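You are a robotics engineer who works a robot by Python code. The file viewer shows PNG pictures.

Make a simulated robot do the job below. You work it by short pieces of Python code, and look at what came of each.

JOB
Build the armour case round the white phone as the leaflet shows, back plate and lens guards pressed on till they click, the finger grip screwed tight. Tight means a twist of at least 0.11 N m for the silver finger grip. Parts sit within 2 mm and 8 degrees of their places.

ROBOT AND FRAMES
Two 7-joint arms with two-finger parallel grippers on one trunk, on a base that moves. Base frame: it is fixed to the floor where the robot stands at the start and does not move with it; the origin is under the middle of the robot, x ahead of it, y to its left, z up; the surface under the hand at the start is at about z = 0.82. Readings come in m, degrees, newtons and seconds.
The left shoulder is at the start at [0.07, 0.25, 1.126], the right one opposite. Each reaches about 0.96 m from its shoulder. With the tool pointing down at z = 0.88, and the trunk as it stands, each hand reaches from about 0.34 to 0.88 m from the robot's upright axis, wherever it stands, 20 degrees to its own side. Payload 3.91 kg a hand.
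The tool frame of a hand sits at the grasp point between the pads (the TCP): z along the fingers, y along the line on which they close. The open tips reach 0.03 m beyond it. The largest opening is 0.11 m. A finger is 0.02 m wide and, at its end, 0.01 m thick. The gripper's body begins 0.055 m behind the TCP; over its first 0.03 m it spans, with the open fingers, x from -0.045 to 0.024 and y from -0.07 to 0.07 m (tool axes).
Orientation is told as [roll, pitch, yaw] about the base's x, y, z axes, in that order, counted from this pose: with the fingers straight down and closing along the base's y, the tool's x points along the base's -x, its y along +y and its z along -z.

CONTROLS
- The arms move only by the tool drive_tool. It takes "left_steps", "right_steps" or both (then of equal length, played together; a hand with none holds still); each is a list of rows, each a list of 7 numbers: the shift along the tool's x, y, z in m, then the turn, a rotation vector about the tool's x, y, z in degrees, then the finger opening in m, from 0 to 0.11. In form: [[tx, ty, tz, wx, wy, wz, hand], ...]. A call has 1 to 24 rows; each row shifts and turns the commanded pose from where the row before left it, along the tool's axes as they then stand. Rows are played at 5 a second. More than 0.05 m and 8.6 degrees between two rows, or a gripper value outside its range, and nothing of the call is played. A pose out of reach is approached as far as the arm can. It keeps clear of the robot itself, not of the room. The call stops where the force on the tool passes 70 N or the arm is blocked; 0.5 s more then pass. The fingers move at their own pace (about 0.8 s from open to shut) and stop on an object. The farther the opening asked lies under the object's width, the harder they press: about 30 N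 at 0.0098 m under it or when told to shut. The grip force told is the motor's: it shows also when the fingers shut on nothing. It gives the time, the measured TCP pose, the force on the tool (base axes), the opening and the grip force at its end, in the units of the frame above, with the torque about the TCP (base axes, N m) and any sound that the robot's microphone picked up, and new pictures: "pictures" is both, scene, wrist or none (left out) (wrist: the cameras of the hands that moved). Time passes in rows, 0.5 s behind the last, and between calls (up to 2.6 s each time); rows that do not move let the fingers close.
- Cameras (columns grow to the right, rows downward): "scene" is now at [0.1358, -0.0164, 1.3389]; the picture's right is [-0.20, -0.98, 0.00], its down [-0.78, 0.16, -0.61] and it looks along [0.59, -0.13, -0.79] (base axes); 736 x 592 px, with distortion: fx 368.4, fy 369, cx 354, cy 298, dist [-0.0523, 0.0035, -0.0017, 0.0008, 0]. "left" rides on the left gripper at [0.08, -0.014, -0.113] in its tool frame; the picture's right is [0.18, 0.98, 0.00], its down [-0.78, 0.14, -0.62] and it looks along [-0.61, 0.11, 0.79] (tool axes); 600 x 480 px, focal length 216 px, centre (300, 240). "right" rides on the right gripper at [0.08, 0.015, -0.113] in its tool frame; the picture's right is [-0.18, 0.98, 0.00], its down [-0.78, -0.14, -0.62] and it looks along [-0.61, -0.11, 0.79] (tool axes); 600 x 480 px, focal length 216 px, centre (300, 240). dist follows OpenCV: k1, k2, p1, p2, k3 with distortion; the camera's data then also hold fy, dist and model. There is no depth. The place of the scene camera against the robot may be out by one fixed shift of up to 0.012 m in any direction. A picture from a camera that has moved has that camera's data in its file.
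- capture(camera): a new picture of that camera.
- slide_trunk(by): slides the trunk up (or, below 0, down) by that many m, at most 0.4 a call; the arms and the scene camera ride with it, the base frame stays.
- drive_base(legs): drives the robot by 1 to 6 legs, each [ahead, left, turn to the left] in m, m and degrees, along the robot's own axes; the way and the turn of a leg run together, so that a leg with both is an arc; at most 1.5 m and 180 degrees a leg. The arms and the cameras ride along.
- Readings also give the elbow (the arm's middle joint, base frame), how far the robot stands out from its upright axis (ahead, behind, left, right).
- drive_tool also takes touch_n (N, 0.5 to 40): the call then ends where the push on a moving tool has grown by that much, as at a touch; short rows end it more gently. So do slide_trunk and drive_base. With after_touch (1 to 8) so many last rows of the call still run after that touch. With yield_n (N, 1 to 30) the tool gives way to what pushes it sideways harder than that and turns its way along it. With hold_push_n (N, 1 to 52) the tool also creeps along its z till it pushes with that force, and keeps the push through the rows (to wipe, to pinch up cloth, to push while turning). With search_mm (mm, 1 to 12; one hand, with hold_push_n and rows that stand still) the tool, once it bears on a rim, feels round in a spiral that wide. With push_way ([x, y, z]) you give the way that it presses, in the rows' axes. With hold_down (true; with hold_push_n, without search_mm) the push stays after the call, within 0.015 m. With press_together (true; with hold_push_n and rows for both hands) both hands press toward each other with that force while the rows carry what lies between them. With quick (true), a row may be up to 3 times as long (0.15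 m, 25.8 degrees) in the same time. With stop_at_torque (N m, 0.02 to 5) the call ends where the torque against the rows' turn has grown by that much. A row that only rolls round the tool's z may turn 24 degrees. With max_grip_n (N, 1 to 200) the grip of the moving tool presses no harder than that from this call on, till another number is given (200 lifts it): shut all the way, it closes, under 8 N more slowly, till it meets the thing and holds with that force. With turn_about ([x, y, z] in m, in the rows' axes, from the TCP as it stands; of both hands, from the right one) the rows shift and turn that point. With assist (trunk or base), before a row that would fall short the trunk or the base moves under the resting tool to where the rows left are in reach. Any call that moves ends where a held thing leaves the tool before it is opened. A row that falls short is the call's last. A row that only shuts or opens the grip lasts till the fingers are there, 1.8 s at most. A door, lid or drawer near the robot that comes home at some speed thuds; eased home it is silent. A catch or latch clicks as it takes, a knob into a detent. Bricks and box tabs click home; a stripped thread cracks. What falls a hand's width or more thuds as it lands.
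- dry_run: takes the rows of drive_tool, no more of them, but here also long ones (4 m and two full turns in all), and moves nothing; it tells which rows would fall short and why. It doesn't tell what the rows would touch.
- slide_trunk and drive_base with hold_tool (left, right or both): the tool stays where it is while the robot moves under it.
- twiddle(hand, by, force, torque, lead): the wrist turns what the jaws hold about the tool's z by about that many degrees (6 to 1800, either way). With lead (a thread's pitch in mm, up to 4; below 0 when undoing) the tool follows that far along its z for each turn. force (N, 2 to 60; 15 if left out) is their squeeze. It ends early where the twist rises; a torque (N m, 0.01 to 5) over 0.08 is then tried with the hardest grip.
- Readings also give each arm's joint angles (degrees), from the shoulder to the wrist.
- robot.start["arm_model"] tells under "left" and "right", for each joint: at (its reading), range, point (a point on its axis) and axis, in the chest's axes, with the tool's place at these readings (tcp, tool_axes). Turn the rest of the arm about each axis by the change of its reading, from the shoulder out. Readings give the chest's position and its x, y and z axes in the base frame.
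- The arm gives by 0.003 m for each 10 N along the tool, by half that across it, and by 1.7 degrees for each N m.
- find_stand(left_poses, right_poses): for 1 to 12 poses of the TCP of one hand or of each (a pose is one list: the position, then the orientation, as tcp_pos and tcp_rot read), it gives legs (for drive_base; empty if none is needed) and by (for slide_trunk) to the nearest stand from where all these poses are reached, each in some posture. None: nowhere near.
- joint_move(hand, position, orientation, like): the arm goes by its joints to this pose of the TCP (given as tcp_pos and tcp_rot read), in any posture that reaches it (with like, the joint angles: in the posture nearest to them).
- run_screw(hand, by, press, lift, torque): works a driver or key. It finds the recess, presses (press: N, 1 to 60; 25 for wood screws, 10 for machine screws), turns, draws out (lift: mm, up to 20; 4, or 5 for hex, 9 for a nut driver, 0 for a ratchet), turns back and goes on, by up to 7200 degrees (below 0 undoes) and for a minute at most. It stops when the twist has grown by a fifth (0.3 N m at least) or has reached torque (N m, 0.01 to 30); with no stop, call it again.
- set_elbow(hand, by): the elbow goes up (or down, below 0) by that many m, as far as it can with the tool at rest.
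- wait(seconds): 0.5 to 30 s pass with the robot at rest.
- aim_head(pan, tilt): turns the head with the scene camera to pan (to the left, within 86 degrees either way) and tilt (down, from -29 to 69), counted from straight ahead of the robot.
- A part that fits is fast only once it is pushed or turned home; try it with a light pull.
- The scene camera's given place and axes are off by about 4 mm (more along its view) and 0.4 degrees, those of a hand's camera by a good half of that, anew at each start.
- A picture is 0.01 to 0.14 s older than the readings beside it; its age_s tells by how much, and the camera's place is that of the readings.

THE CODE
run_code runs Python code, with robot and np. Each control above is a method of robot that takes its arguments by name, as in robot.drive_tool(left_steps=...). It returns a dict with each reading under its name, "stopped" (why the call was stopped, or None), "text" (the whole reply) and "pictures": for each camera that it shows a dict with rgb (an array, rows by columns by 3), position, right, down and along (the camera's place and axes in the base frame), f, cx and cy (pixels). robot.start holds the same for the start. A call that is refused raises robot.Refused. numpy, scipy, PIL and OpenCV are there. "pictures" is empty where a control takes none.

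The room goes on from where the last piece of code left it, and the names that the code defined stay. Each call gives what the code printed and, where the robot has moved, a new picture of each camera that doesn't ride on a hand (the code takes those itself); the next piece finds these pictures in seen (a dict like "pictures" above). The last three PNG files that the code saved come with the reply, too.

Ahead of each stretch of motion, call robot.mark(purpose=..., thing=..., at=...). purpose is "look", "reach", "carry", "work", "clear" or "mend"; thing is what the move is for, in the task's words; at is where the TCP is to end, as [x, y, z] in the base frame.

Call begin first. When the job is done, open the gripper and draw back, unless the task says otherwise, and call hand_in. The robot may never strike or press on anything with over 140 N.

Request:
begin()

```text
The code runs in /workdir/runs/start0.
time_s: 0.0
left_tcp_pos: [0.4818, 0.2582, 1.0881]
left_tcp_rot: [0.0, 0.2, 0.0]
left_ft_force: [0.3, -0.2, -0.3]
left_moment: [-0.03, -0.01, -0.03]
left_finger_gap: 0.1102
left_grasp_force: 0.0
left_joint angles: [86.0, 52.5, -59.5, 117.3, 100.8, -115.2, 66.6]
left_elbow: [0.3264, 0.5562, 1.1166]
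right_tcp_pos: [0.3966, -0.1497, 1.164]
right_tcp_rot: [0.0, 0.1, 0.0]
right_ft_force: [0.5, -0.1, 0.7]
right_moment: [-0.01, -0.01, -0.04]
right_finger_gap: 0.1101
right_grasp_force: 0.0
right_joint angles: [99.5, 37.8, -59.8, 122.2, -62.4, 115.1, -87.3]
right_elbow: [0.3888, -0.4817, 1.1898]
trunk travel left (down, up): [-0.561, 0.379]
robot x, y, heading: [-0.0, -0.0024, -0.1]
stands out: [0.535, 0.29, 0.639, 0.563]
chest position: [0.0048, 0.0017, 1.1264]
chest axes: [[1.0, 0.0, -0.0036], [0.0, 1.0, -0.0004], [0.0036, 0.0004, 1.0]]
head pan, tilt: [-11.8, 52.5]
at 0 s; pictures: scene
```

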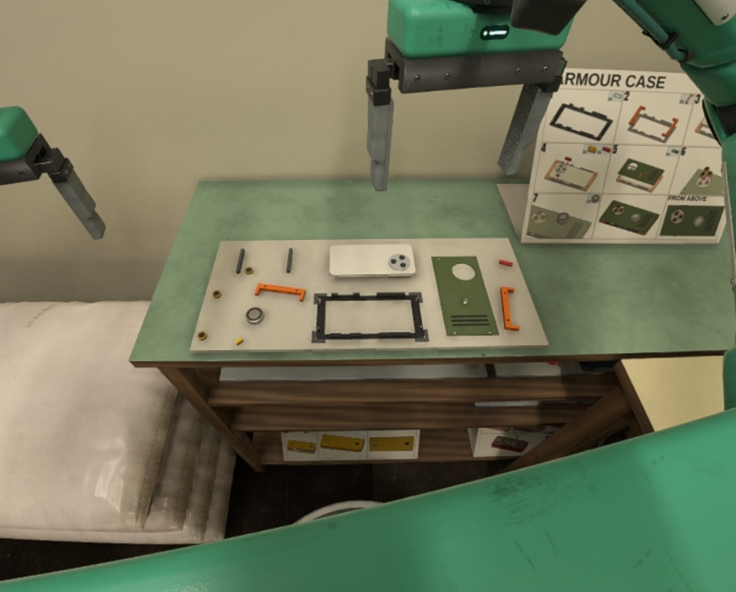

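```python
import cv2, json
from PIL import Image
print(robot.start.keys())
print({k:v for k,v in robot.start.items() if k not in('pictures','text')})
P={}
for c in ['scene','left','right']:
    r=robot.capture(camera=c)
    p=r['pictures'][c]; P[c]=p
    print(c,{k:v for k,v in p.items() if k!='rgb'})
def save(img,name,s=1,box=None):
    if box is not None: img=img[box[1]:box[3],box[0]:box[2]]
    if s!=1: img=cv2.resize(img,None,fx=s,fy=s,interpolation=cv2.INTER_CUBIC)
    Image.fromarray(img).save(name)
save(P['scene']['rgb'],'a.png',5,(510,55,736,255))
save(P['left']['rgb'],'l.png',2)
save(P['right']['rgb'],'r.png',2)
```

```text
dict_keys(['stopped', 'text', 'time_s', 'left_tcp_pos', 'left_tcp_rot', 'left_ft_force', 'left_moment', 'left_finger_gap', 'left_grasp_force', 'left_joint angles', 'left_elbow', 'right_tcp_pos', 'right_tcp_rot', 'right_ft_force', 'right_moment', 'right_finger_gap', 'right_grasp_force', 'right_joint angles', 'right_elbow', 'trunk travel left (down, up)', 'robot x, y, heading', 'stands out', 'chest position', 'chest axes', 'head pan, tilt', 'pictures', 'arm_model'])
{'stopped': None, 'time_s': 0.0, 'left_tcp_pos': [0.4818, 0.2582, 1.0881], 'left_tcp_rot': [0.0, 0.2, 0.0], 'left_ft_force': [0.3, -0.2, -0.3], 'left_moment': [-0.03, -0.01, -0.03], 'left_finger_gap': 0.1102, 'left_grasp_force': 0.0, 'left_joint angles': [86.0, 52.5, -59.5, 117.3, 100.8, -115.2, 66.6], 'left_elbow': [0.3264, 0.5562, 1.1166], 'right_tcp_pos': [0.3966, -0.1497, 1.164], 'right_tcp_rot': [0.0, 0.1, 0.0], 'right_ft_force': [0.5, -0.1, 0.7], 'right_moment': [-0.01, -0.01, -0.04], 'right_finger_gap': 0.1101, 'right_grasp_force': 0.0, 'right_joint angles': [99.5, 37.8, -59.8, 122.2, -62.4, 115.1, -87.3], 'right_elbow': [0.3888, -0.4817, 1.1898], 'trunk travel left (down, up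)': [-0.561, 0.379], 'robot x, y, heading': [-0.0, -0.0024, -0.1], 'stands out': [0.535, 0.29, 0.639, 0.563], 'chest position': [0.0048, 0.0017, 1.1264], 'chest axes': [[1.0, 0.0, -0.0036], [0.0, 1.0, -0.0004], [0.0036, 0.0004, 1.0]], 'head pan, tilt': [-11.8, 52.5], 'arm_model': {'left': {'at': [86.02, 52.48, -59.55, 117.29, 100.84, -115.19, 66.56], 'range': [[-66.0, 170.0], [-23.0, 147.0], [-147.0, 147.0], [2.0, 144.0], [-164.0, 164.0], [-115.0, 115.0], [-172.0, 172.0]], 'point': [[0.066, 0.174, 0.0006], [0.066, 0.2496, 0.0007], [0.1389, 0.3447, -0.0041], [0.3234, 0.5563, -0.0061], [0.383, 0.4673, 0.0481], [0.4729, 0.2583, 0.1556], [0.4733, 0.2584, 0.1006]], 'axis': [[0.0, -1.0, -0.0004], [0.0659, -0.0004, 0.9978], [-0.6077, -0.7932, 0.0398], [0.3443, -0.3083, -0.8868], [-0.3574, 0.8304, -0.4275], [-0.9174, -0.3978, -0.0059], [-0.0062, -0.0005, 1.0]], 'slides': [False, False, False, False, False, False, False], 'tcp': [0.4741, 0.2584, -0.0344], 'tool_axes': [[-1.0, -0.0001, -0.0062], [-0.0001, 1.0, 0.0005], [0.0062, 0.0005, -1.0]]}, 'right': {'at': [99.53, 37.81, -59.8, 122.24, -62.39, 115.1, -87.29], 'range': [[-66.0, 170.0], [-23.0, 147.0], [-147.0, 147.0], [2.0, 144.0], [-164.0, 164.0], [-115.0, 115.0], [-172.0, 172.0]], 'point': [[0.066, -0.1748, 0.0005], [0.066, -0.2504, 0.0005], [0.1594, -0.324, 0.0165], [0.3862, -0.482, 0.0655], [0.3986, -0.378, 0.1242], [0.3871, -0.1505, 0.231], [0.3875, -0.1505, 0.176]], 'axis': [[0.0, -1.0, -0.0004], [0.169, 0.0004, -0.9856], [0.7787, -0.6131, 0.1333], [-0.45, -0.3977, 0.7995], [-0.0457, 0.9044, 0.4242], [-0.9989, -0.0475, -0.0063], [0.0063, 0.0003, -1.0]], 'slides': [False, False, False, False, False, False, False], 'tcp': [0.3883, -0.1504, 0.041], 'tool_axes': [[-1.0, -0.0002, -0.0063], [-0.0002, 1.0, 0.0003], [0.0063, 0.0003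, -1.0]]}}}
scene {'position': array([ 0.1358, -0.0164,  1.3389]), 'right': array([-0.2048, -0.9788,  0.0011]), 'down': array([-0.7782,  0.1621, -0.6067]), 'along': array([ 0.5937, -0.1251, -0.7949]), 'f': 368.4, 'cx': 354.0, 'cy': 298.0, 'fy': 369.0, 'dist': array([-0.0523,  0.0035, -0.0017,  0.0008,  0.    ]), 'model': 'radial', 'age_s': 0.03}
left {'position': array([0.4001, 0.2436, 1.2012]), 'right': array([-1.770e-01,  9.842e-01,  3.000e-04]), 'down': array([0.7759, 0.1393, 0.6153]), 'along': array([ 0.6056,  0.1091, -0.7883]), 'f': 215.6, 'cx': 300.0, 'cy': 240.0, 'age_s': 0.029}
right {'position': array([ 0.3159, -0.1346,  1.2759]), 'right': array([ 1.767e-01,  9.842e-01, -4.000e-04]), 'down': array([ 0.7764, -0.1392,  0.6148]), 'along': array([ 0.6051, -0.1089, -0.7887]), 'f': 215.6, 'cx': 300.0, 'cy': 240.0, 'age_s': 0.034}
at 0 s; pictures: a.png, l.png, r.png
```

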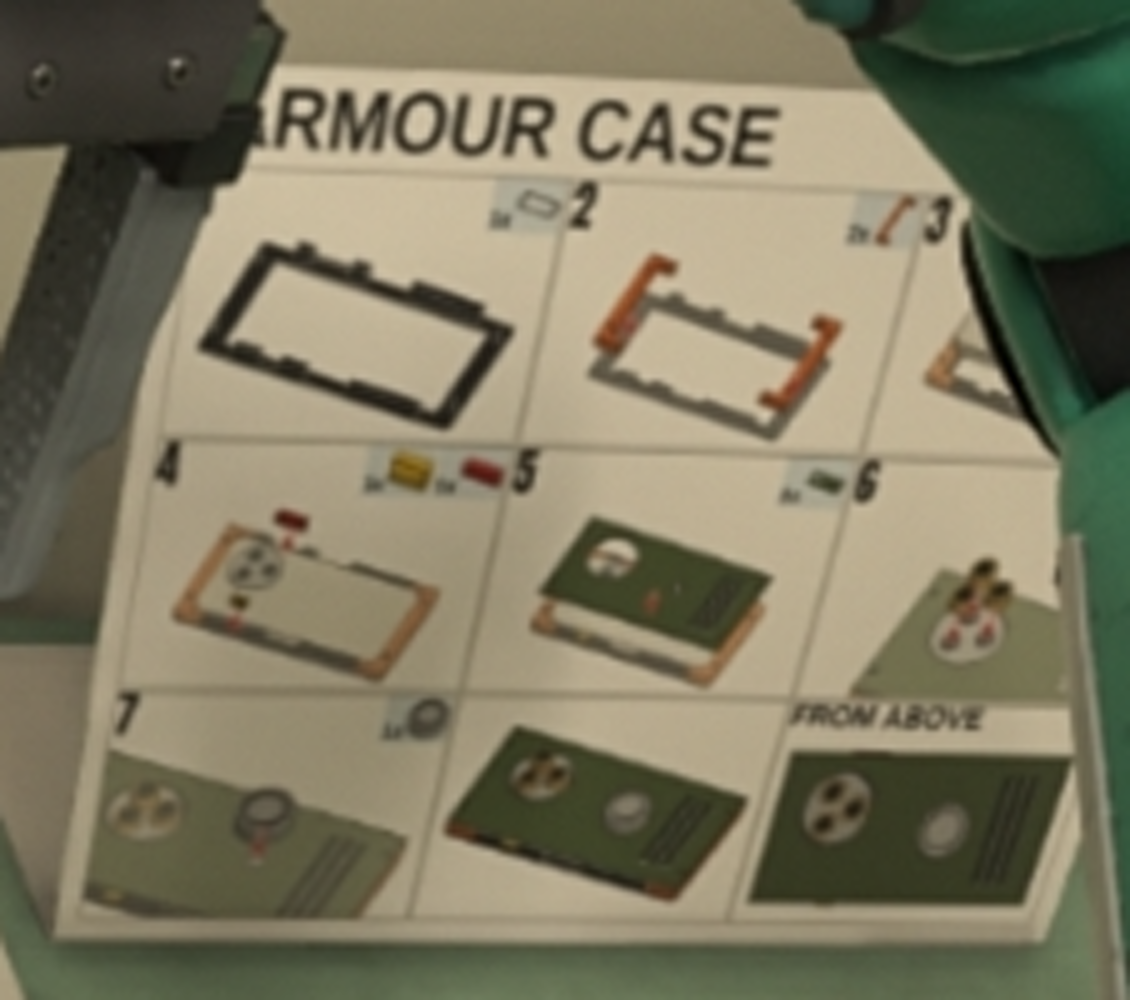

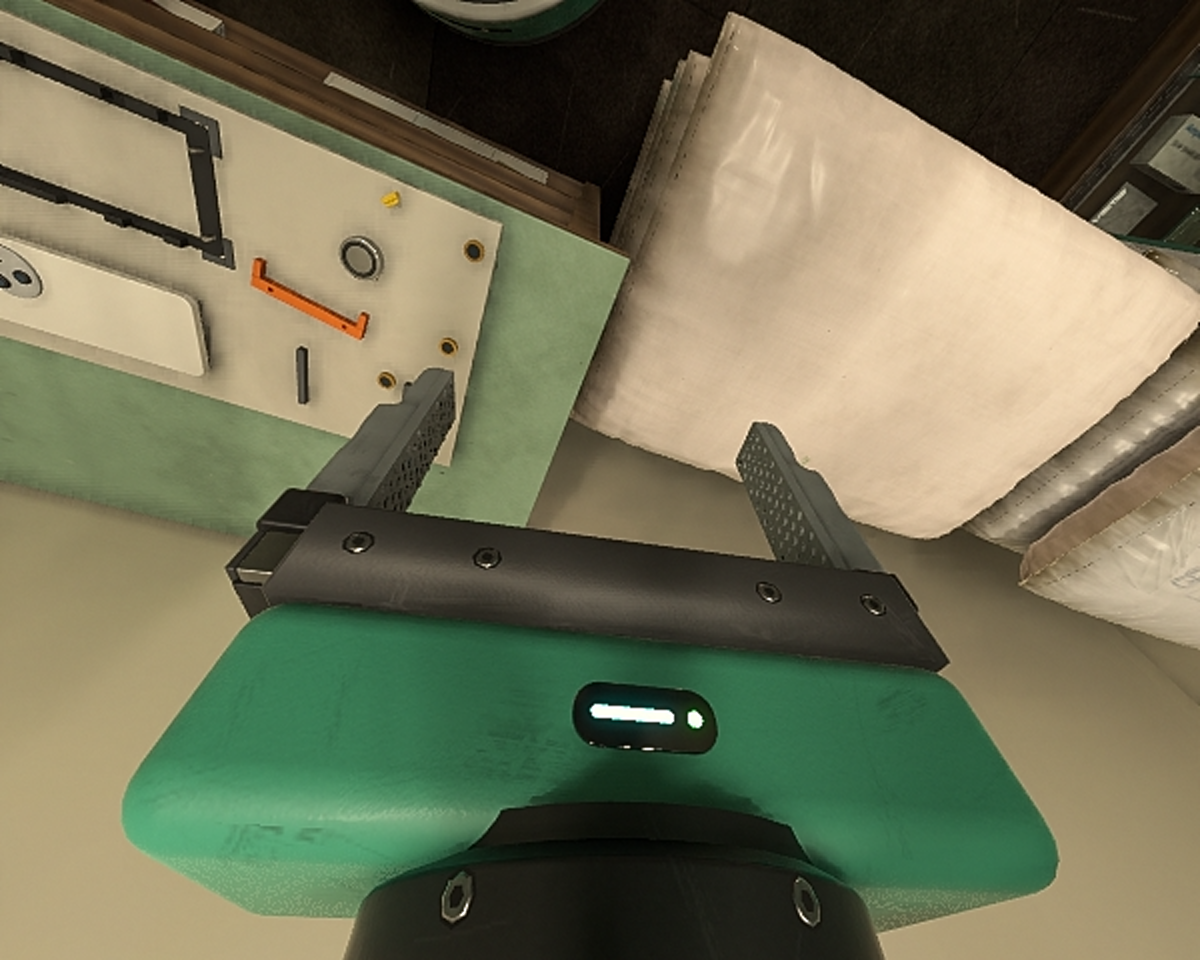

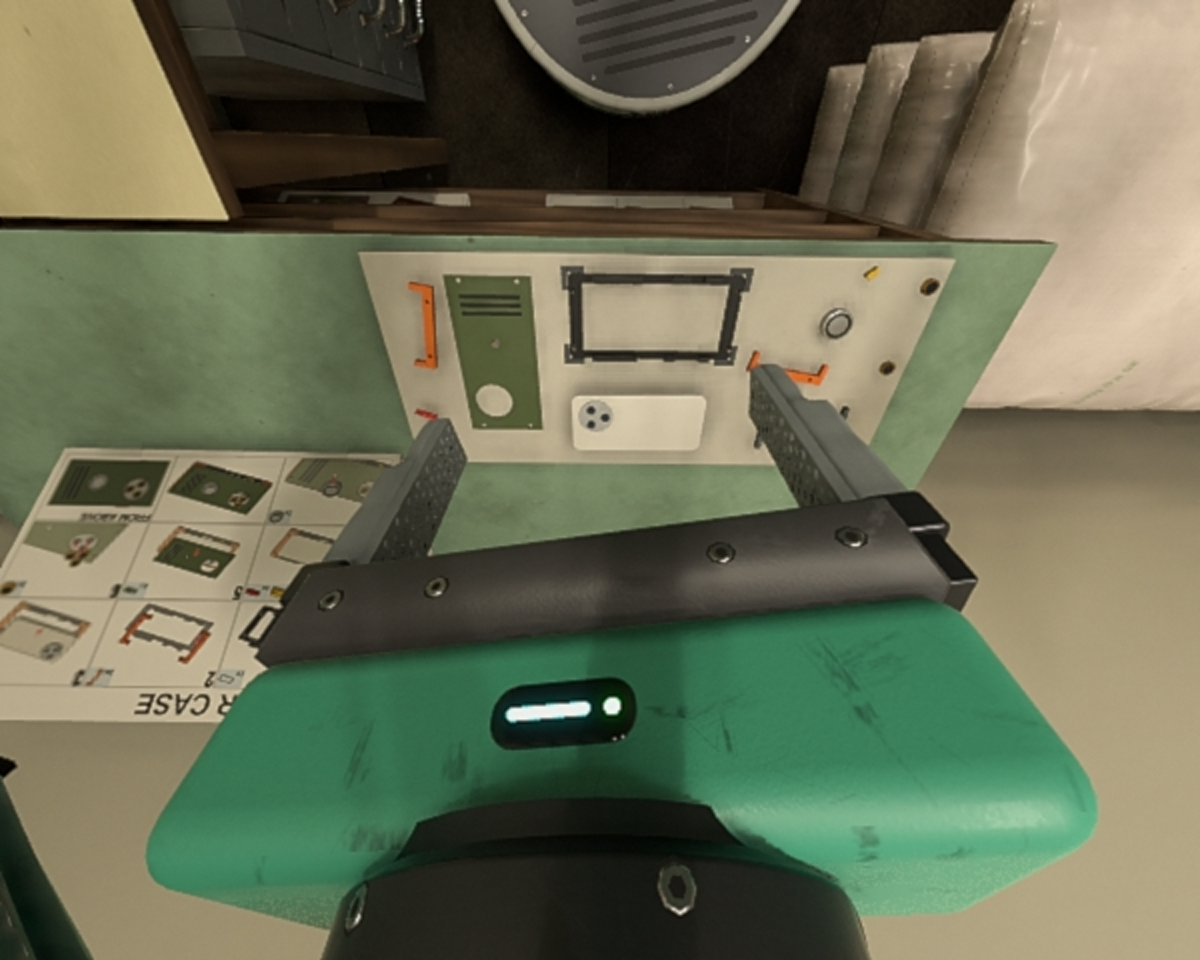

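```python
def cap(c,n=4):
    ims=[]
    for i in range(n):
        r=robot.capture(camera=c); p=r['pictures'][c]; ims.append(p['rgb'].astype(np.float32))
    p=dict(p); p['rgb']=np.clip(np.mean(ims,0)+0.5,0,255).astype(np.uint8)
    p['std']=float(np.std(ims,0).mean())
    return p
S0=cap('scene',6); print(S0['std'])
L0=cap('left',4); R0=cap('right',4); print(L0['std'],R0['std'])
save(S0['rgb'],'a.png',7,(185,230,385,360))
save(S0['rgb'],'b.png',7,(355,230,555,360))
save(R0['rgb'][::-1,::-1].copy(),'r.png',6,(390,100,600,265))
```

```text
0.6629247665405273
2.871096134185791 4.4540276527404785
at 0 s; pictures: a.png, b.png, r.png
```

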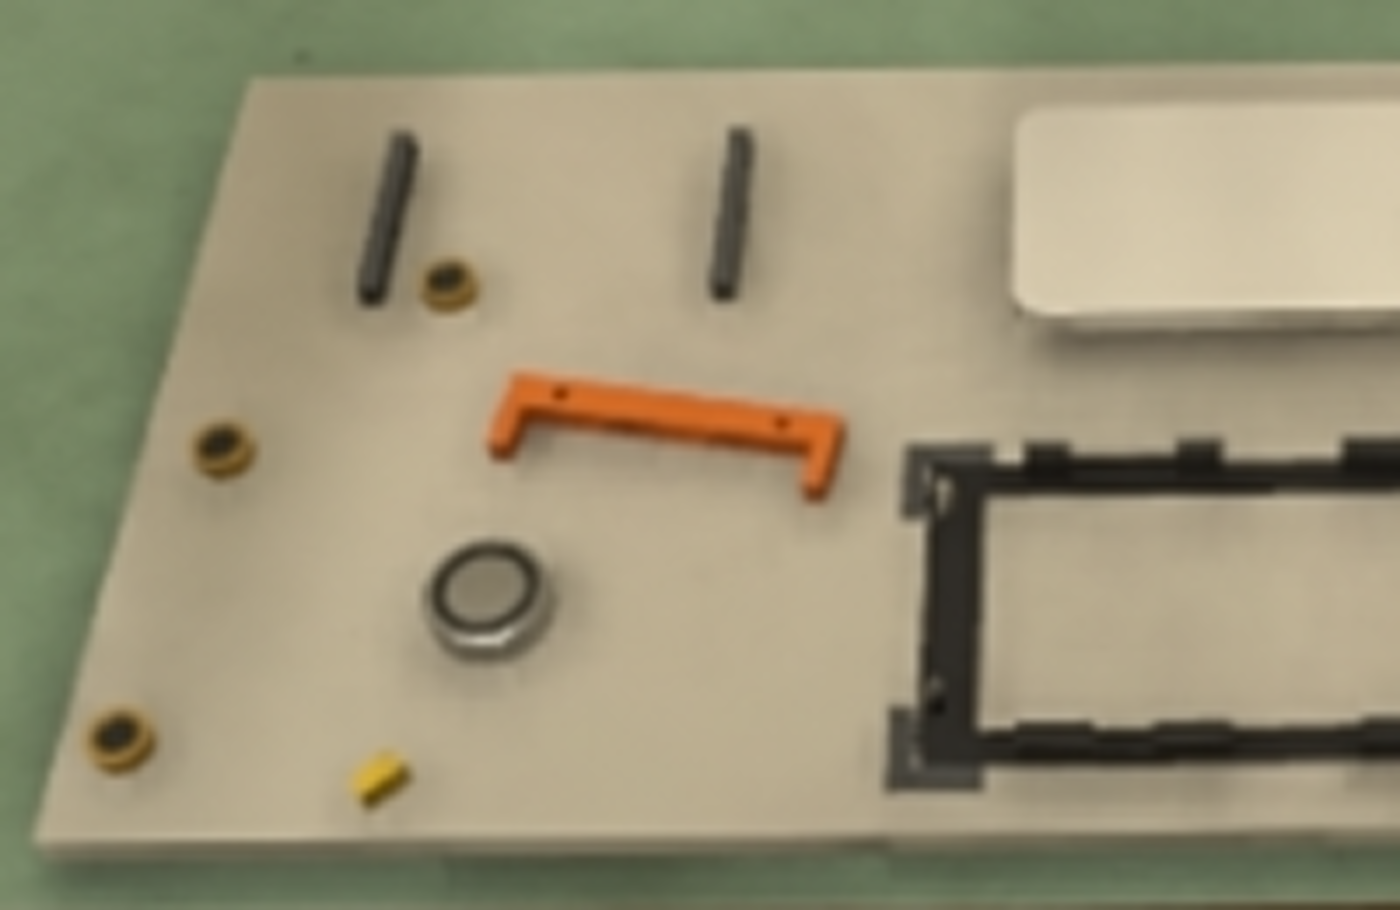

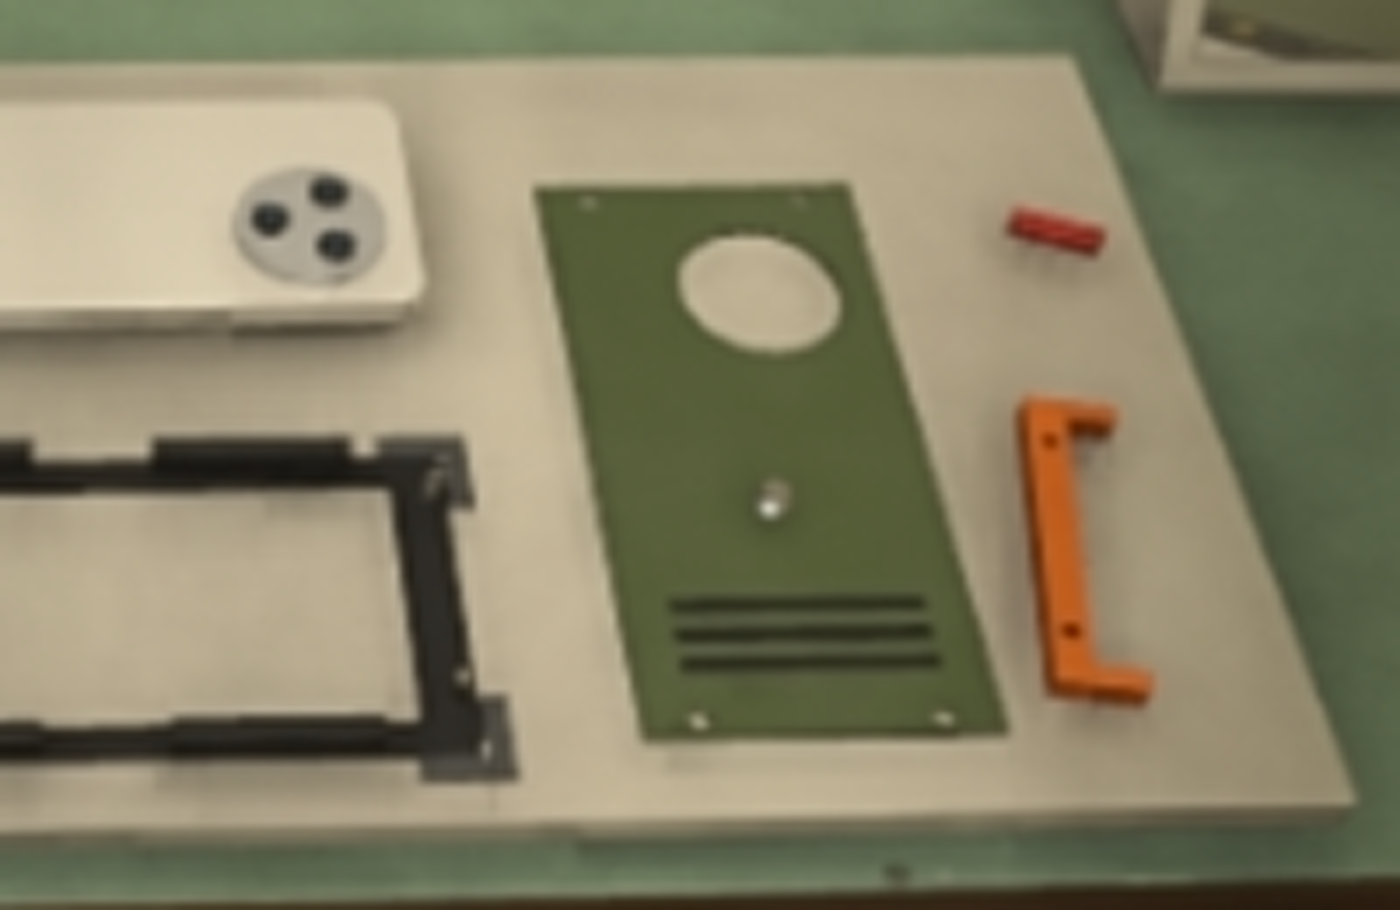

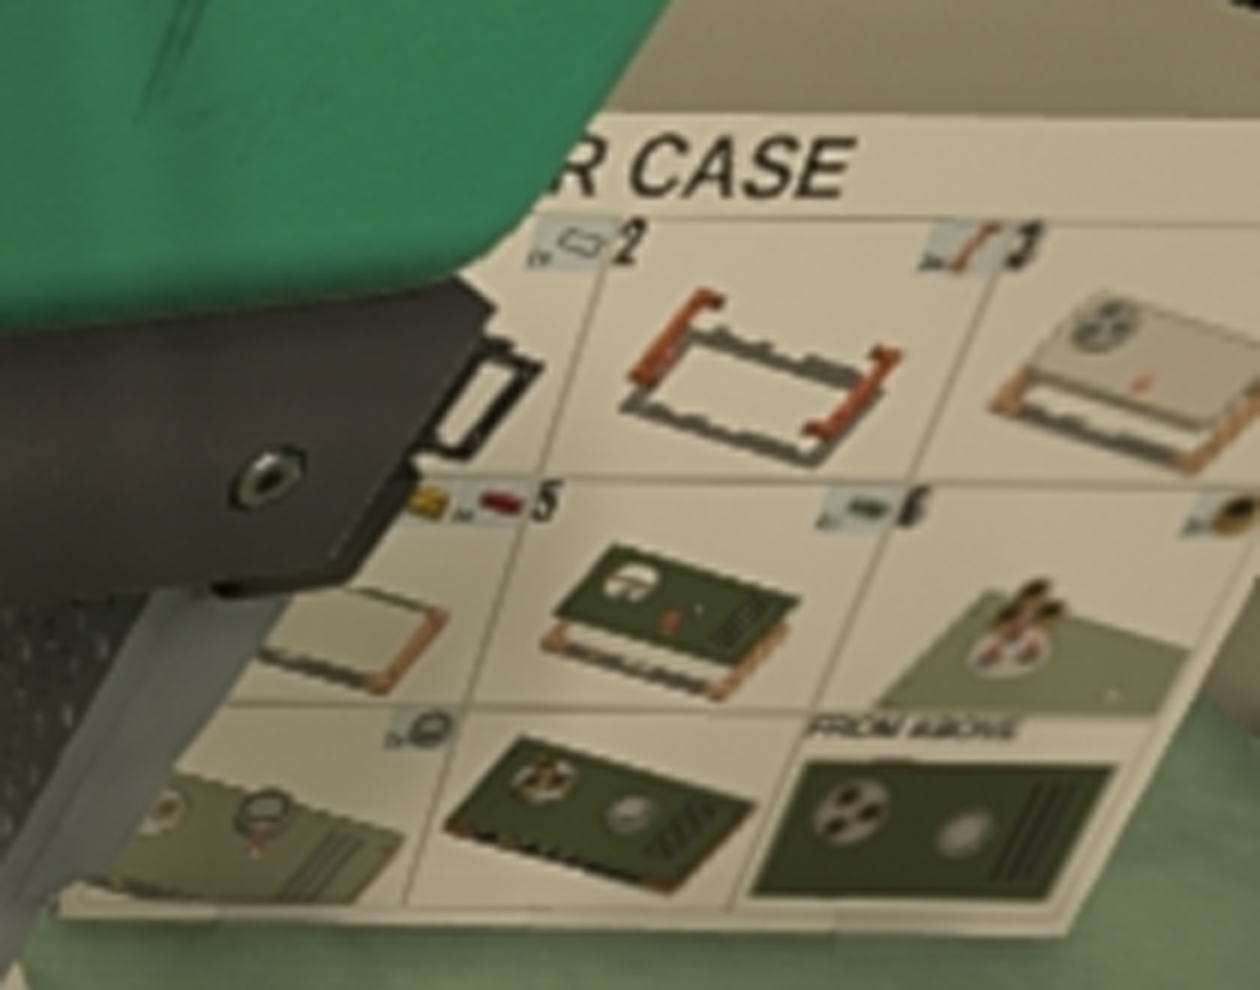

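```python
from scipy.spatial.transform import Rotation as Rot
from scipy.optimize import least_squares
def camR(p):
    M=np.array([p['right'],p['down'],p['along']],float)
    u,s,vt=np.linalg.svd(M); return u@vt
def proj(p,X):
    X=np.asarray(X,float); q=(X-p['position'])@camR(p).T
    x=q[...,0]/q[...,2]; y=q[...,1]/q[...,2]
    if p.get('dist') is not None:
        k1,k2,p1,p2,k3=p['dist']; r2=x*x+y*y; k=1+k1*r2+k2*r2*r2+k3*r2**3
        x,y=x*k+2*p1*x*y+p2*(r2+2*x*x), y*k+p1*(r2+2*y*y)+2*p2*x*y
    return np.stack([p['f']*x+p['cx'],p.get('fy',p['f'])*y+p['cy']],-1)
def ray(p,uv):
    uv=np.asarray(uv,float)
    xd=(uv[...,0]-p['cx'])/p['f']; yd=(uv[...,1]-p['cy'])/p.get('fy',p['f']); x,y=xd,yd
    if p.get('dist') is not None:
        k1,k2,p1,p2,k3=p['dist']
        for i in range(20):
            r2=x*x+y*y; k=1+k1*r2+k2*r2*r2+k3*r2**3
            x,y=(xd-2*p1*x*y-p2*(r2+2*x*x))/k,(yd-p1*(r2+2*y*y)-2*p2*x*y)/k
    d=np.stack([x,y,np.ones_like(x)],-1)@camR(p)
    return d/np.linalg.norm(d,axis=-1,keepdims=True)
def onz(p,uv,z):
    d=ray(p,uv); t=(z-p['position'][2])/d[...,2]
    return p['position']+d*t[...,None]
def tri(obs):
    A=np.zeros((3,3)); b=np.zeros(3)
    for p,uv in obs:
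        d=ray(p,uv); M=np.eye(3)-np.outer(d,d); A+=M; b+=M@p['position']
    X=np.linalg.solve(A,b)
    return X,[np.round(proj(p,X)-uv,2) for p,uv in obs]
def ortho(p,z,x0,x1,y0,y1,res=0.0004,grid=0.02,name=None):
    xs=np.arange(x1,x0,-res); ys=np.arange(y1,y0,-res)
    Y,X=np.meshgrid(ys,xs); uv=proj(p,np.stack([X,Y,np.full_like(X,z)],-1)).astype(np.float32)
    im=cv2.remap(p['rgb'],uv[...,0],uv[...,1],cv2.INTER_CUBIC)
    if grid:
        ov=im.copy()
        for g in np.arange(np.ceil(x0/grid)*grid,x1,grid):
            r=int(round((x1-g)/res)); cv2.line(ov,(0,r),(im.shape[1],r),(0,200,255),1)
        for g in np.arange(np.ceil(y0/grid)*grid,y1,grid):
            c=int(round((y1-g)/res)); cv2.line(ov,(c,0),(c,im.shape[0]),(0,200,255),1)
        im=cv2.addWeighted(im,0.75,ov,0.25,0)
        for g in np.arange(np.ceil(x0/grid)*grid,x1,grid):
            r=int(round((x1-g)/res)); cv2.putText(im,'%.0f'%(g*1000),(2,r-2),0,0.42,(0,0,255),1)
        for g in np.arange(np.ceil(y0/grid)*grid,y1,grid):
            c=int(round((y1-g)/res)); cv2.putText(im,'%.0f'%(g*1000),(c+2,12),0,0.42,(0,0,255),1)
    if name: Image.fromarray(im).save(name)
    return im
np.set_printoptions(precision=4,suppress=True,linewidth=160)
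def z2(uv,s,box): return (np.array(uv,float)+0.5)/s-0.5+np.array(box[:2])
# mat corners
print(tri([(S0,z2((35,840),7,(185,230))),(R0,z2((953,259),2,(0,0))),(L0,z2((502,223),2,(0,0)))]))
print(tri([(S0,z2((1357,800),7,(355,230))),(R0,z2((359,252),2,(0,0)))]))
print(tri([(S0,z2((252,78),7,(185,230))),(L0,z2((450,466),2,(0,0)))]))
print('grip',tri([(S0,z2((486,586),7,(185,230))),(R0,z2((838,324),2,(0,0))),(L0,z2((358,259),2,(0,0)))]))
print('stud',tri([(S0,z2((772,497),7,(355,230))),(R0,z2((495,343),2,(0,0)))]))
print('cam',tri([(S0,z2((311,219),7,(355,230))),(R0,z2((595,416),2,(0,0)))]))
ortho(S0,0.826,0.38,0.70,-0.46,0.22,0.0005,name='a.png');
ortho(R0,0.826,0.38,0.70,-0.46,0.22,0.0005,name='b.png');
ortho(L0,0.826,0.38,0.70,-0.46,0.22,0.0005,name='c.png');
```

```text
(array([0.4604, 0.1779, 0.8318]), [array([0.81, 3.46]), array([1.76, 1.62]), array([-1.46,  1.2 ])])
(array([ 0.3497, -0.3588,  0.8581]), [array([-3.09, -0.08]), array([-2.81, -0.61])])
(array([0.6949, 0.133 , 0.8369]), [array([-0.56,  2.59]), array([-1.32,  2.09])])
grip (array([0.5004, 0.0739, 0.844 ]), [array([-0.19,  3.78]), array([0.68, 2.32]), array([-1.87,  0.48])])
stud (array([ 0.4445, -0.2612,  0.871 ]), [array([-0.73, -0.16]), array([-0.6, -0.2])])
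cam (array([ 0.5305, -0.1774,  0.8898]), [array([0.93, 0.48]), array([0.75, 0.42])])
at 0 s; pictures: a.png, b.png, c.png
```

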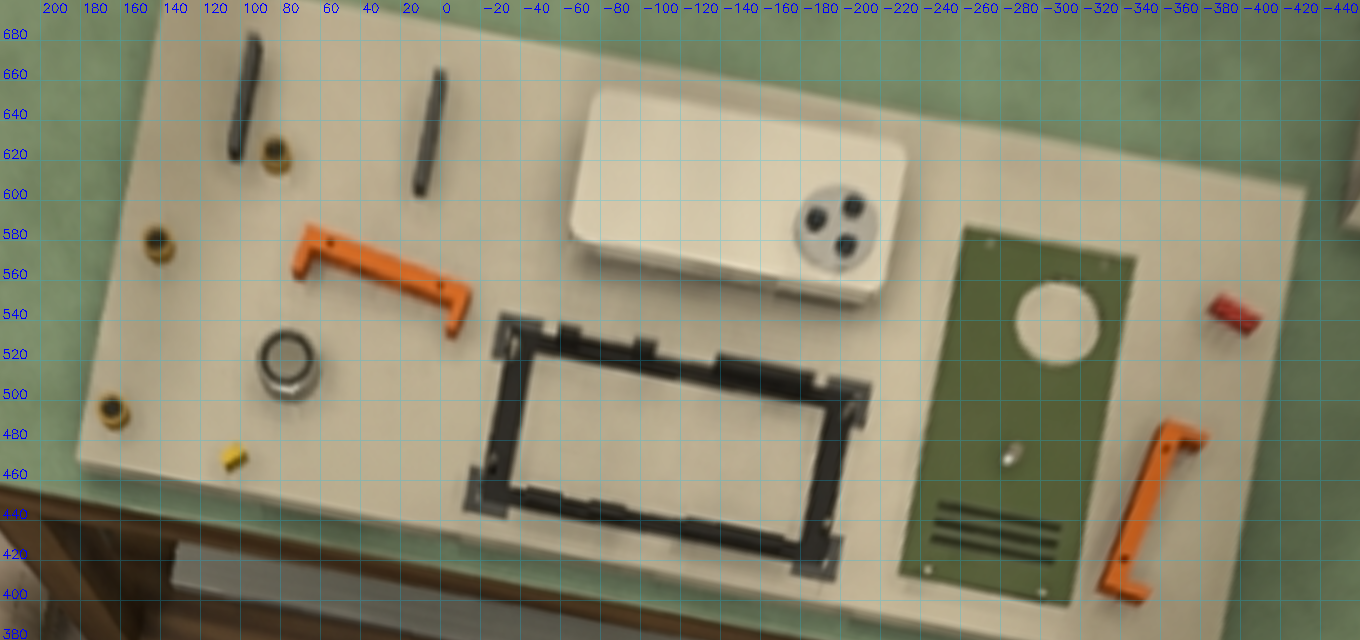

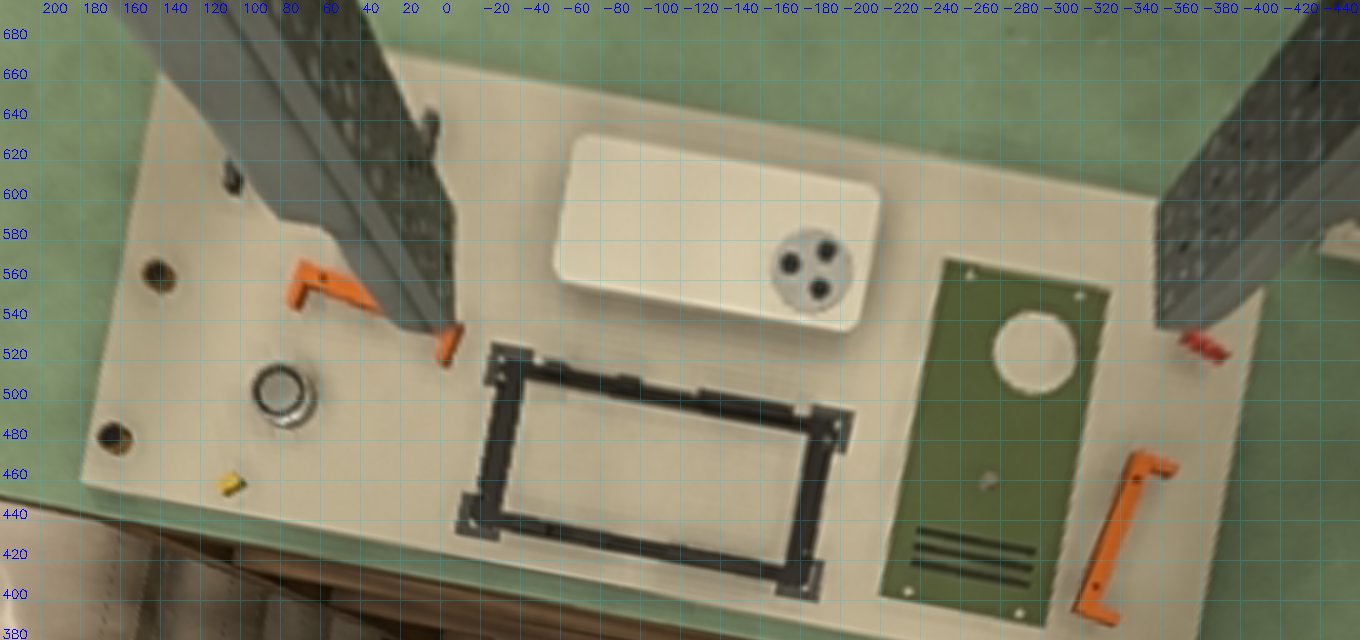

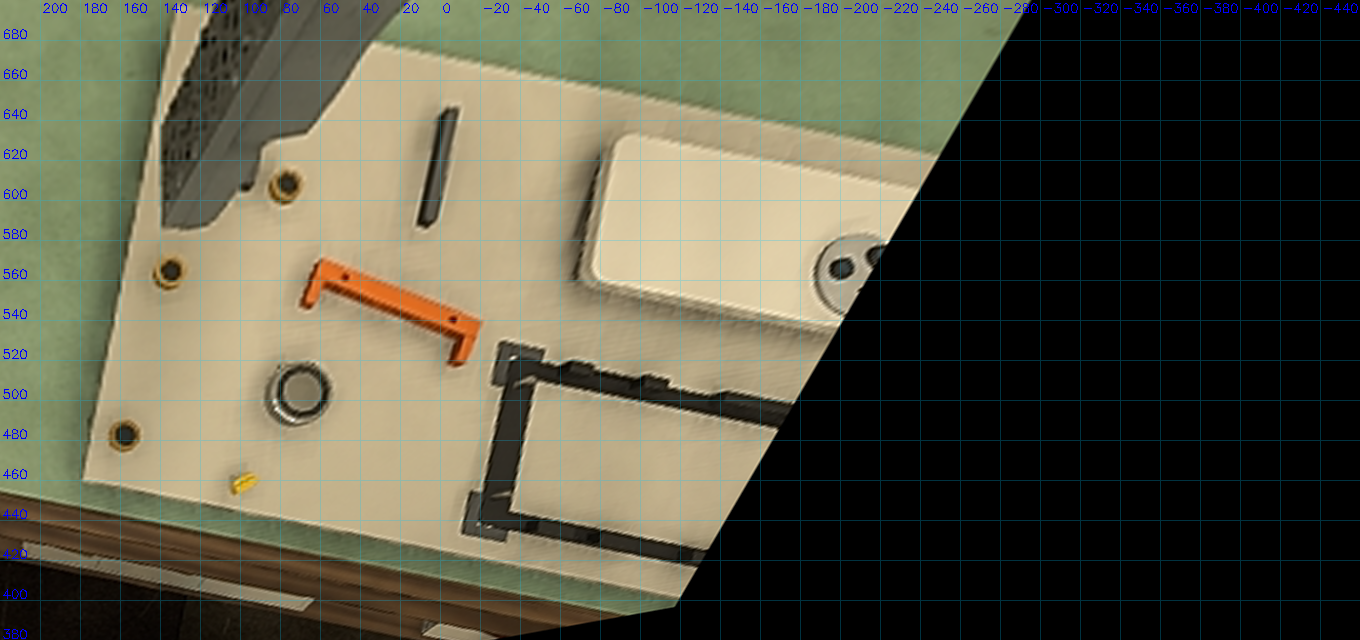

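```python
import pickle
RZ0=np.diag([-1.,1,-1])
def Rrpy(rpy): return Rot.from_euler('xyz',rpy,degrees=True).as_matrix()@RZ0
def rpy(R): return Rot.from_matrix(R@RZ0.T).as_euler('xyz',degrees=True)
last=robot.start
def pose(h,r=None):
    r=r or last
    return np.array(r[h+'_tcp_pos']),Rrpy(r[h+'_tcp_rot'])
CMD={h:np.array(list(last[h+'_tcp_pos'])+list(last[h+'_tcp_rot'])+[0.11]) for h in('left','right')}
def rows_from(states):
    rows=[]
    for a,b in zip(states[:-1],states[1:]):
        Ra,Rb=Rrpy(a[3:6]),Rrpy(b[3:6])
        rows.append([float(v) for v in list(Ra.T@(b[:3]-a[:3]))+list(Rot.from_matrix(Ra.T@Rb).as_rotvec(degrees=True))+[np.clip(b[6],0,0.11)]])
    return rows
from scipy.special import comb
def plan(h,pos=None,yaw=None,gap=None,ctrl=(),n=None,rp=None,step=0.035,start=None,turn=(0,1)):
    a=CMD[h].copy() if start is None else np.array(start,float); b=a.copy()
    if pos is not None: b[:3]=pos
    if yaw is not None: b[5]=yaw
    if rp is not None: b[3:5]=rp
    if gap is not None: b[6]=gap
    C=np.array([a[:3]]+[np.array(c,float) for c in ctrl]+[b[:3]]); m=len(C)-1
    t=np.linspace(0,1,401)
    B=sum(comb(m,i)*((1-t)**(m-i)*t**i)[:,None]*C[i] for i in range(m+1))
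    w=np.clip((t-turn[0])/(turn[1]-turn[0]),0,1)
    Sx=np.hstack([B,a[3:]+w[:,None]*(b[3:]-a[3:])])
    cost=np.maximum(np.linalg.norm(np.diff(B,axis=0),axis=1)/step,np.linalg.norm(np.diff(Sx[:,3:6],axis=0),axis=1)/8.3)+1e-9
    s=np.r_[0,np.cumsum(cost)]
    if n is None: n=int(np.ceil(s[-1]+1.6)) if s[-1]>0.3 else 1
    v=np.ones(n)
    if n>=3: v[0]=v[-1]=0.4
    if n>=5: v[1]=v[-2]=0.8
    q=np.r_[0,np.cumsum(v)]/v.sum()*s[-1]
    st=np.array([np.interp(q,s,Sx[:,k]) for k in range(7)]).T
    return st
def brief(r,h):
    print('t',r['time_s'],'stop',r['stopped'],'| pos',r[h+'_tcp_pos'],'rot',r[h+'_tcp_rot'],'F',r[h+'_ft_force'],'M',r[h+'_moment'],'gap',r[h+'_finger_gap'],'grip',r[h+'_grasp_force'])
    ex={k:v for k,v in r.items() if k not in robot.start}
    if ex: print('   extra',ex)
def play(h,st,hold=0,**kw):
    global last
    rows=rows_from(st)+[[0,0,0,0,0,0,float(st[-1][6])]]*hold
    for i in range(0,len(rows),24):
        r=robot.drive_tool(**{h+'_steps':rows[i:i+24]},**kw); last=r
        if r['stopped']: break
    CMD[h]=st[-1].copy()
    if r['stopped']:
        y=r[h+'_tcp_rot'][2]; y+=360*round((CMD[h][5]-y)/360)
        CMD[h][:6]=list(r[h+'_tcp_pos'])+list(r[h+'_tcp_rot'][:2])+[y]
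    brief(r,h); print('   cmd',st[-1],'joints',r[h+'_joint angles'])
    return r
def go(h,pos=None,yaw=None,gap=None,ctrl=(),n=None,rp=None,step=0.035,hold=0,turn=(0,1),**kw):
    return play(h,plan(h,pos,yaw,gap,ctrl,n,rp,step,turn=turn),hold,**kw)
V={}
def view(h,name,n=4):
    p=cap(h,n); r=robot.capture(camera=h)
    p['hand']=h
    if h!='scene':
        src=r if h+'_tcp_pos' in r else last
        p['tcp']=np.array(src[h+'_tcp_pos']); p['rot']=np.array(src[h+'_tcp_rot']); p['gap']=src[h+'_finger_gap']; p['cmd']=CMD[h].copy()
        Rt=Rrpy(p['rot']); print(name,'tcp',p['tcp'],p['rot'],'cam in tool',Rt.T@(p['position']-p['tcp'])*1000,'along',camR(p)[2]@Rt,'right',camR(p)[0]@Rt)
    V[name]=p; pickle.dump(V,open('views.pkl','wb'))
    return p
view('left','L0'); view('right','R0'); V['S0']=S0
r=robot.capture(camera='right'); print(r.keys()); print(r['text'])
def re_z(p,xy,z0,z1): return onz(p,proj(p,[xy[0],xy[1],z0]),z1)
hA=re_z(R0,(0.461,-0.348),0.826,0.835); hB=re_z(R0,(0.407,-0.328),0.826,0.835); print(hA,hB,(hA+hB)/2)
st=plan('right',[0.425,-0.31,0.99],-20,0.07,rp=[0,0],ctrl=[[0.415,-0.27,1.10]])
print(len(st)); print(robot.dry_run(right_steps=rows_from(st))['text'])
```

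```text
L0 tcp [0.4818 0.2582 1.0881] [0.  0.2 0. ] cam in tool [  82.0943  -14.6    -112.8141] along [-0.6083  0.1091  0.7862] right [0.177  0.9842 0.0003]
R0 tcp [ 0.3966 -0.1497  1.164 ] [0.  0.1 0. ] cam in tool [  80.8952   15.1    -111.759 ] along [-0.6064 -0.1089  0.7876] right [-0.1767  0.9843  0.0001]
dict_keys(['stopped', 'text', 'taken', 'pictures'])
taken
[ 0.4581 -0.3437  0.835 ] [ 0.4052 -0.3241  0.835 ] [ 0.4316 -0.3339  0.835 ]
10
every row is in reach
at 0 s; pictures: scene
```

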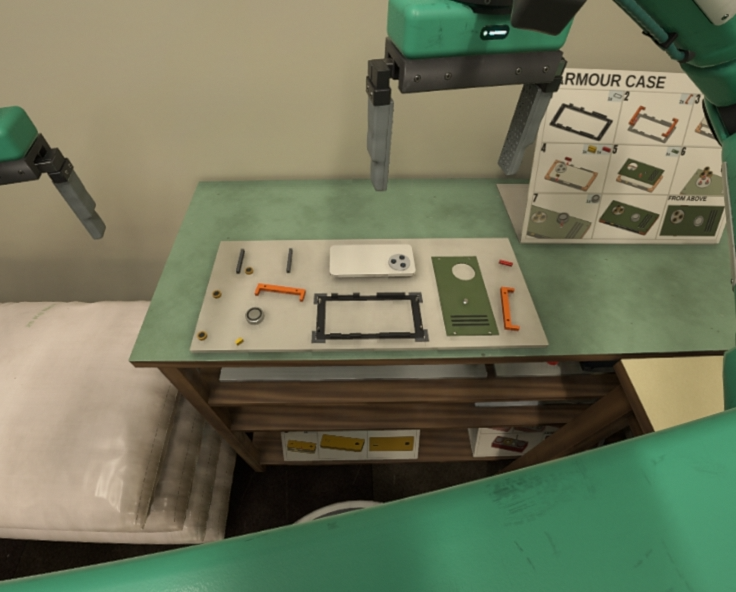

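```python
robot.mark(purpose='reach',thing='orange bumper (right of the back plate)',at=[0.432,-0.334,0.858])
r=go('right',[0.422,-0.29,0.985],-15,0.06,rp=[0,0],ctrl=[[0.412,-0.24,1.085]])
print(r['text'])
p=view('right','R1'); save(p['rgb'][::-1,::-1].copy(),'r.png',2.4)
s=view('scene','S1'); save(s['rgb'],'a.png',5,(510,55,736,255))
```

```text
t 2.8 stop None | pos [0.4206, -0.2913, 0.9851] rot [0.1, -0.2, -14.8] F [0.4, -0.5, -1.0] M [0.0, 0.0, 0.01] gap 0.0603 grip 0.1
   extra {"right joints allow a turn about the tool's z of": [270.0, -70.0]}
   cmd [  0.422  -0.29    0.985   0.      0.    -15.      0.06 ] joints [92.5, 67.9, -83.5, 131.7, -83.8, 95.7, -101.0]
time_s: 2.8
left_tcp_pos: [0.4824, 0.2586, 1.088]
left_tcp_rot: [0.0, 0.2, 0.0]
left_ft_force: [-0.3, 0.5, -1.3]
left_moment: [0.03, 0.0, 0.0]
left_finger_gap: 0.1102
left_grasp_force: 0.1
left_joint angles: [86.0, 52.4, -59.6, 117.2, 100.8, -115.2, 66.6]
left_elbow: [0.3269, 0.5544, 1.1179]
right_tcp_pos: [0.4206, -0.2913, 0.9851]
right_tcp_rot: [0.1, -0.2, -14.8]
right_ft_force: [0.4, -0.5, -1.0]
right_moment: [0.0, 0.0, 0.01]
right_finger_gap: 0.0603
right_grasp_force: 0.1
right_joint angles: [92.5, 67.9, -83.5, 131.7, -83.8, 95.7, -101.0]
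right_elbow: [0.2393, -0.6115, 1.1377]
right joints allow a turn about the tool's z of: [270.0, -70.0]
trunk travel left (down, up): [-0.561, 0.379]
robot x, y, heading: [-0.0, -0.0024, -0.1]
stands out: [0.535, 0.29, 0.638, 0.685]
chest position: [0.0036, -0.0001, 1.1277]
chest axes: [[1.0, 0.0, -0.0032], [0.0, 1.0, 0.0002], [0.0032, -0.0002, 1.0]]
head pan, tilt: [-11.8, 52.5]
R1 tcp [ 0.4206 -0.2913  0.9851] [  0.1  -0.2 -14.8] cam in tool [  78.5461   15.541  -112.5479] along [-0.6046 -0.1103  0.7889] right [-0.1787  0.9839  0.0007]
at 3 s; pictures: scene, r.png, a.png
```

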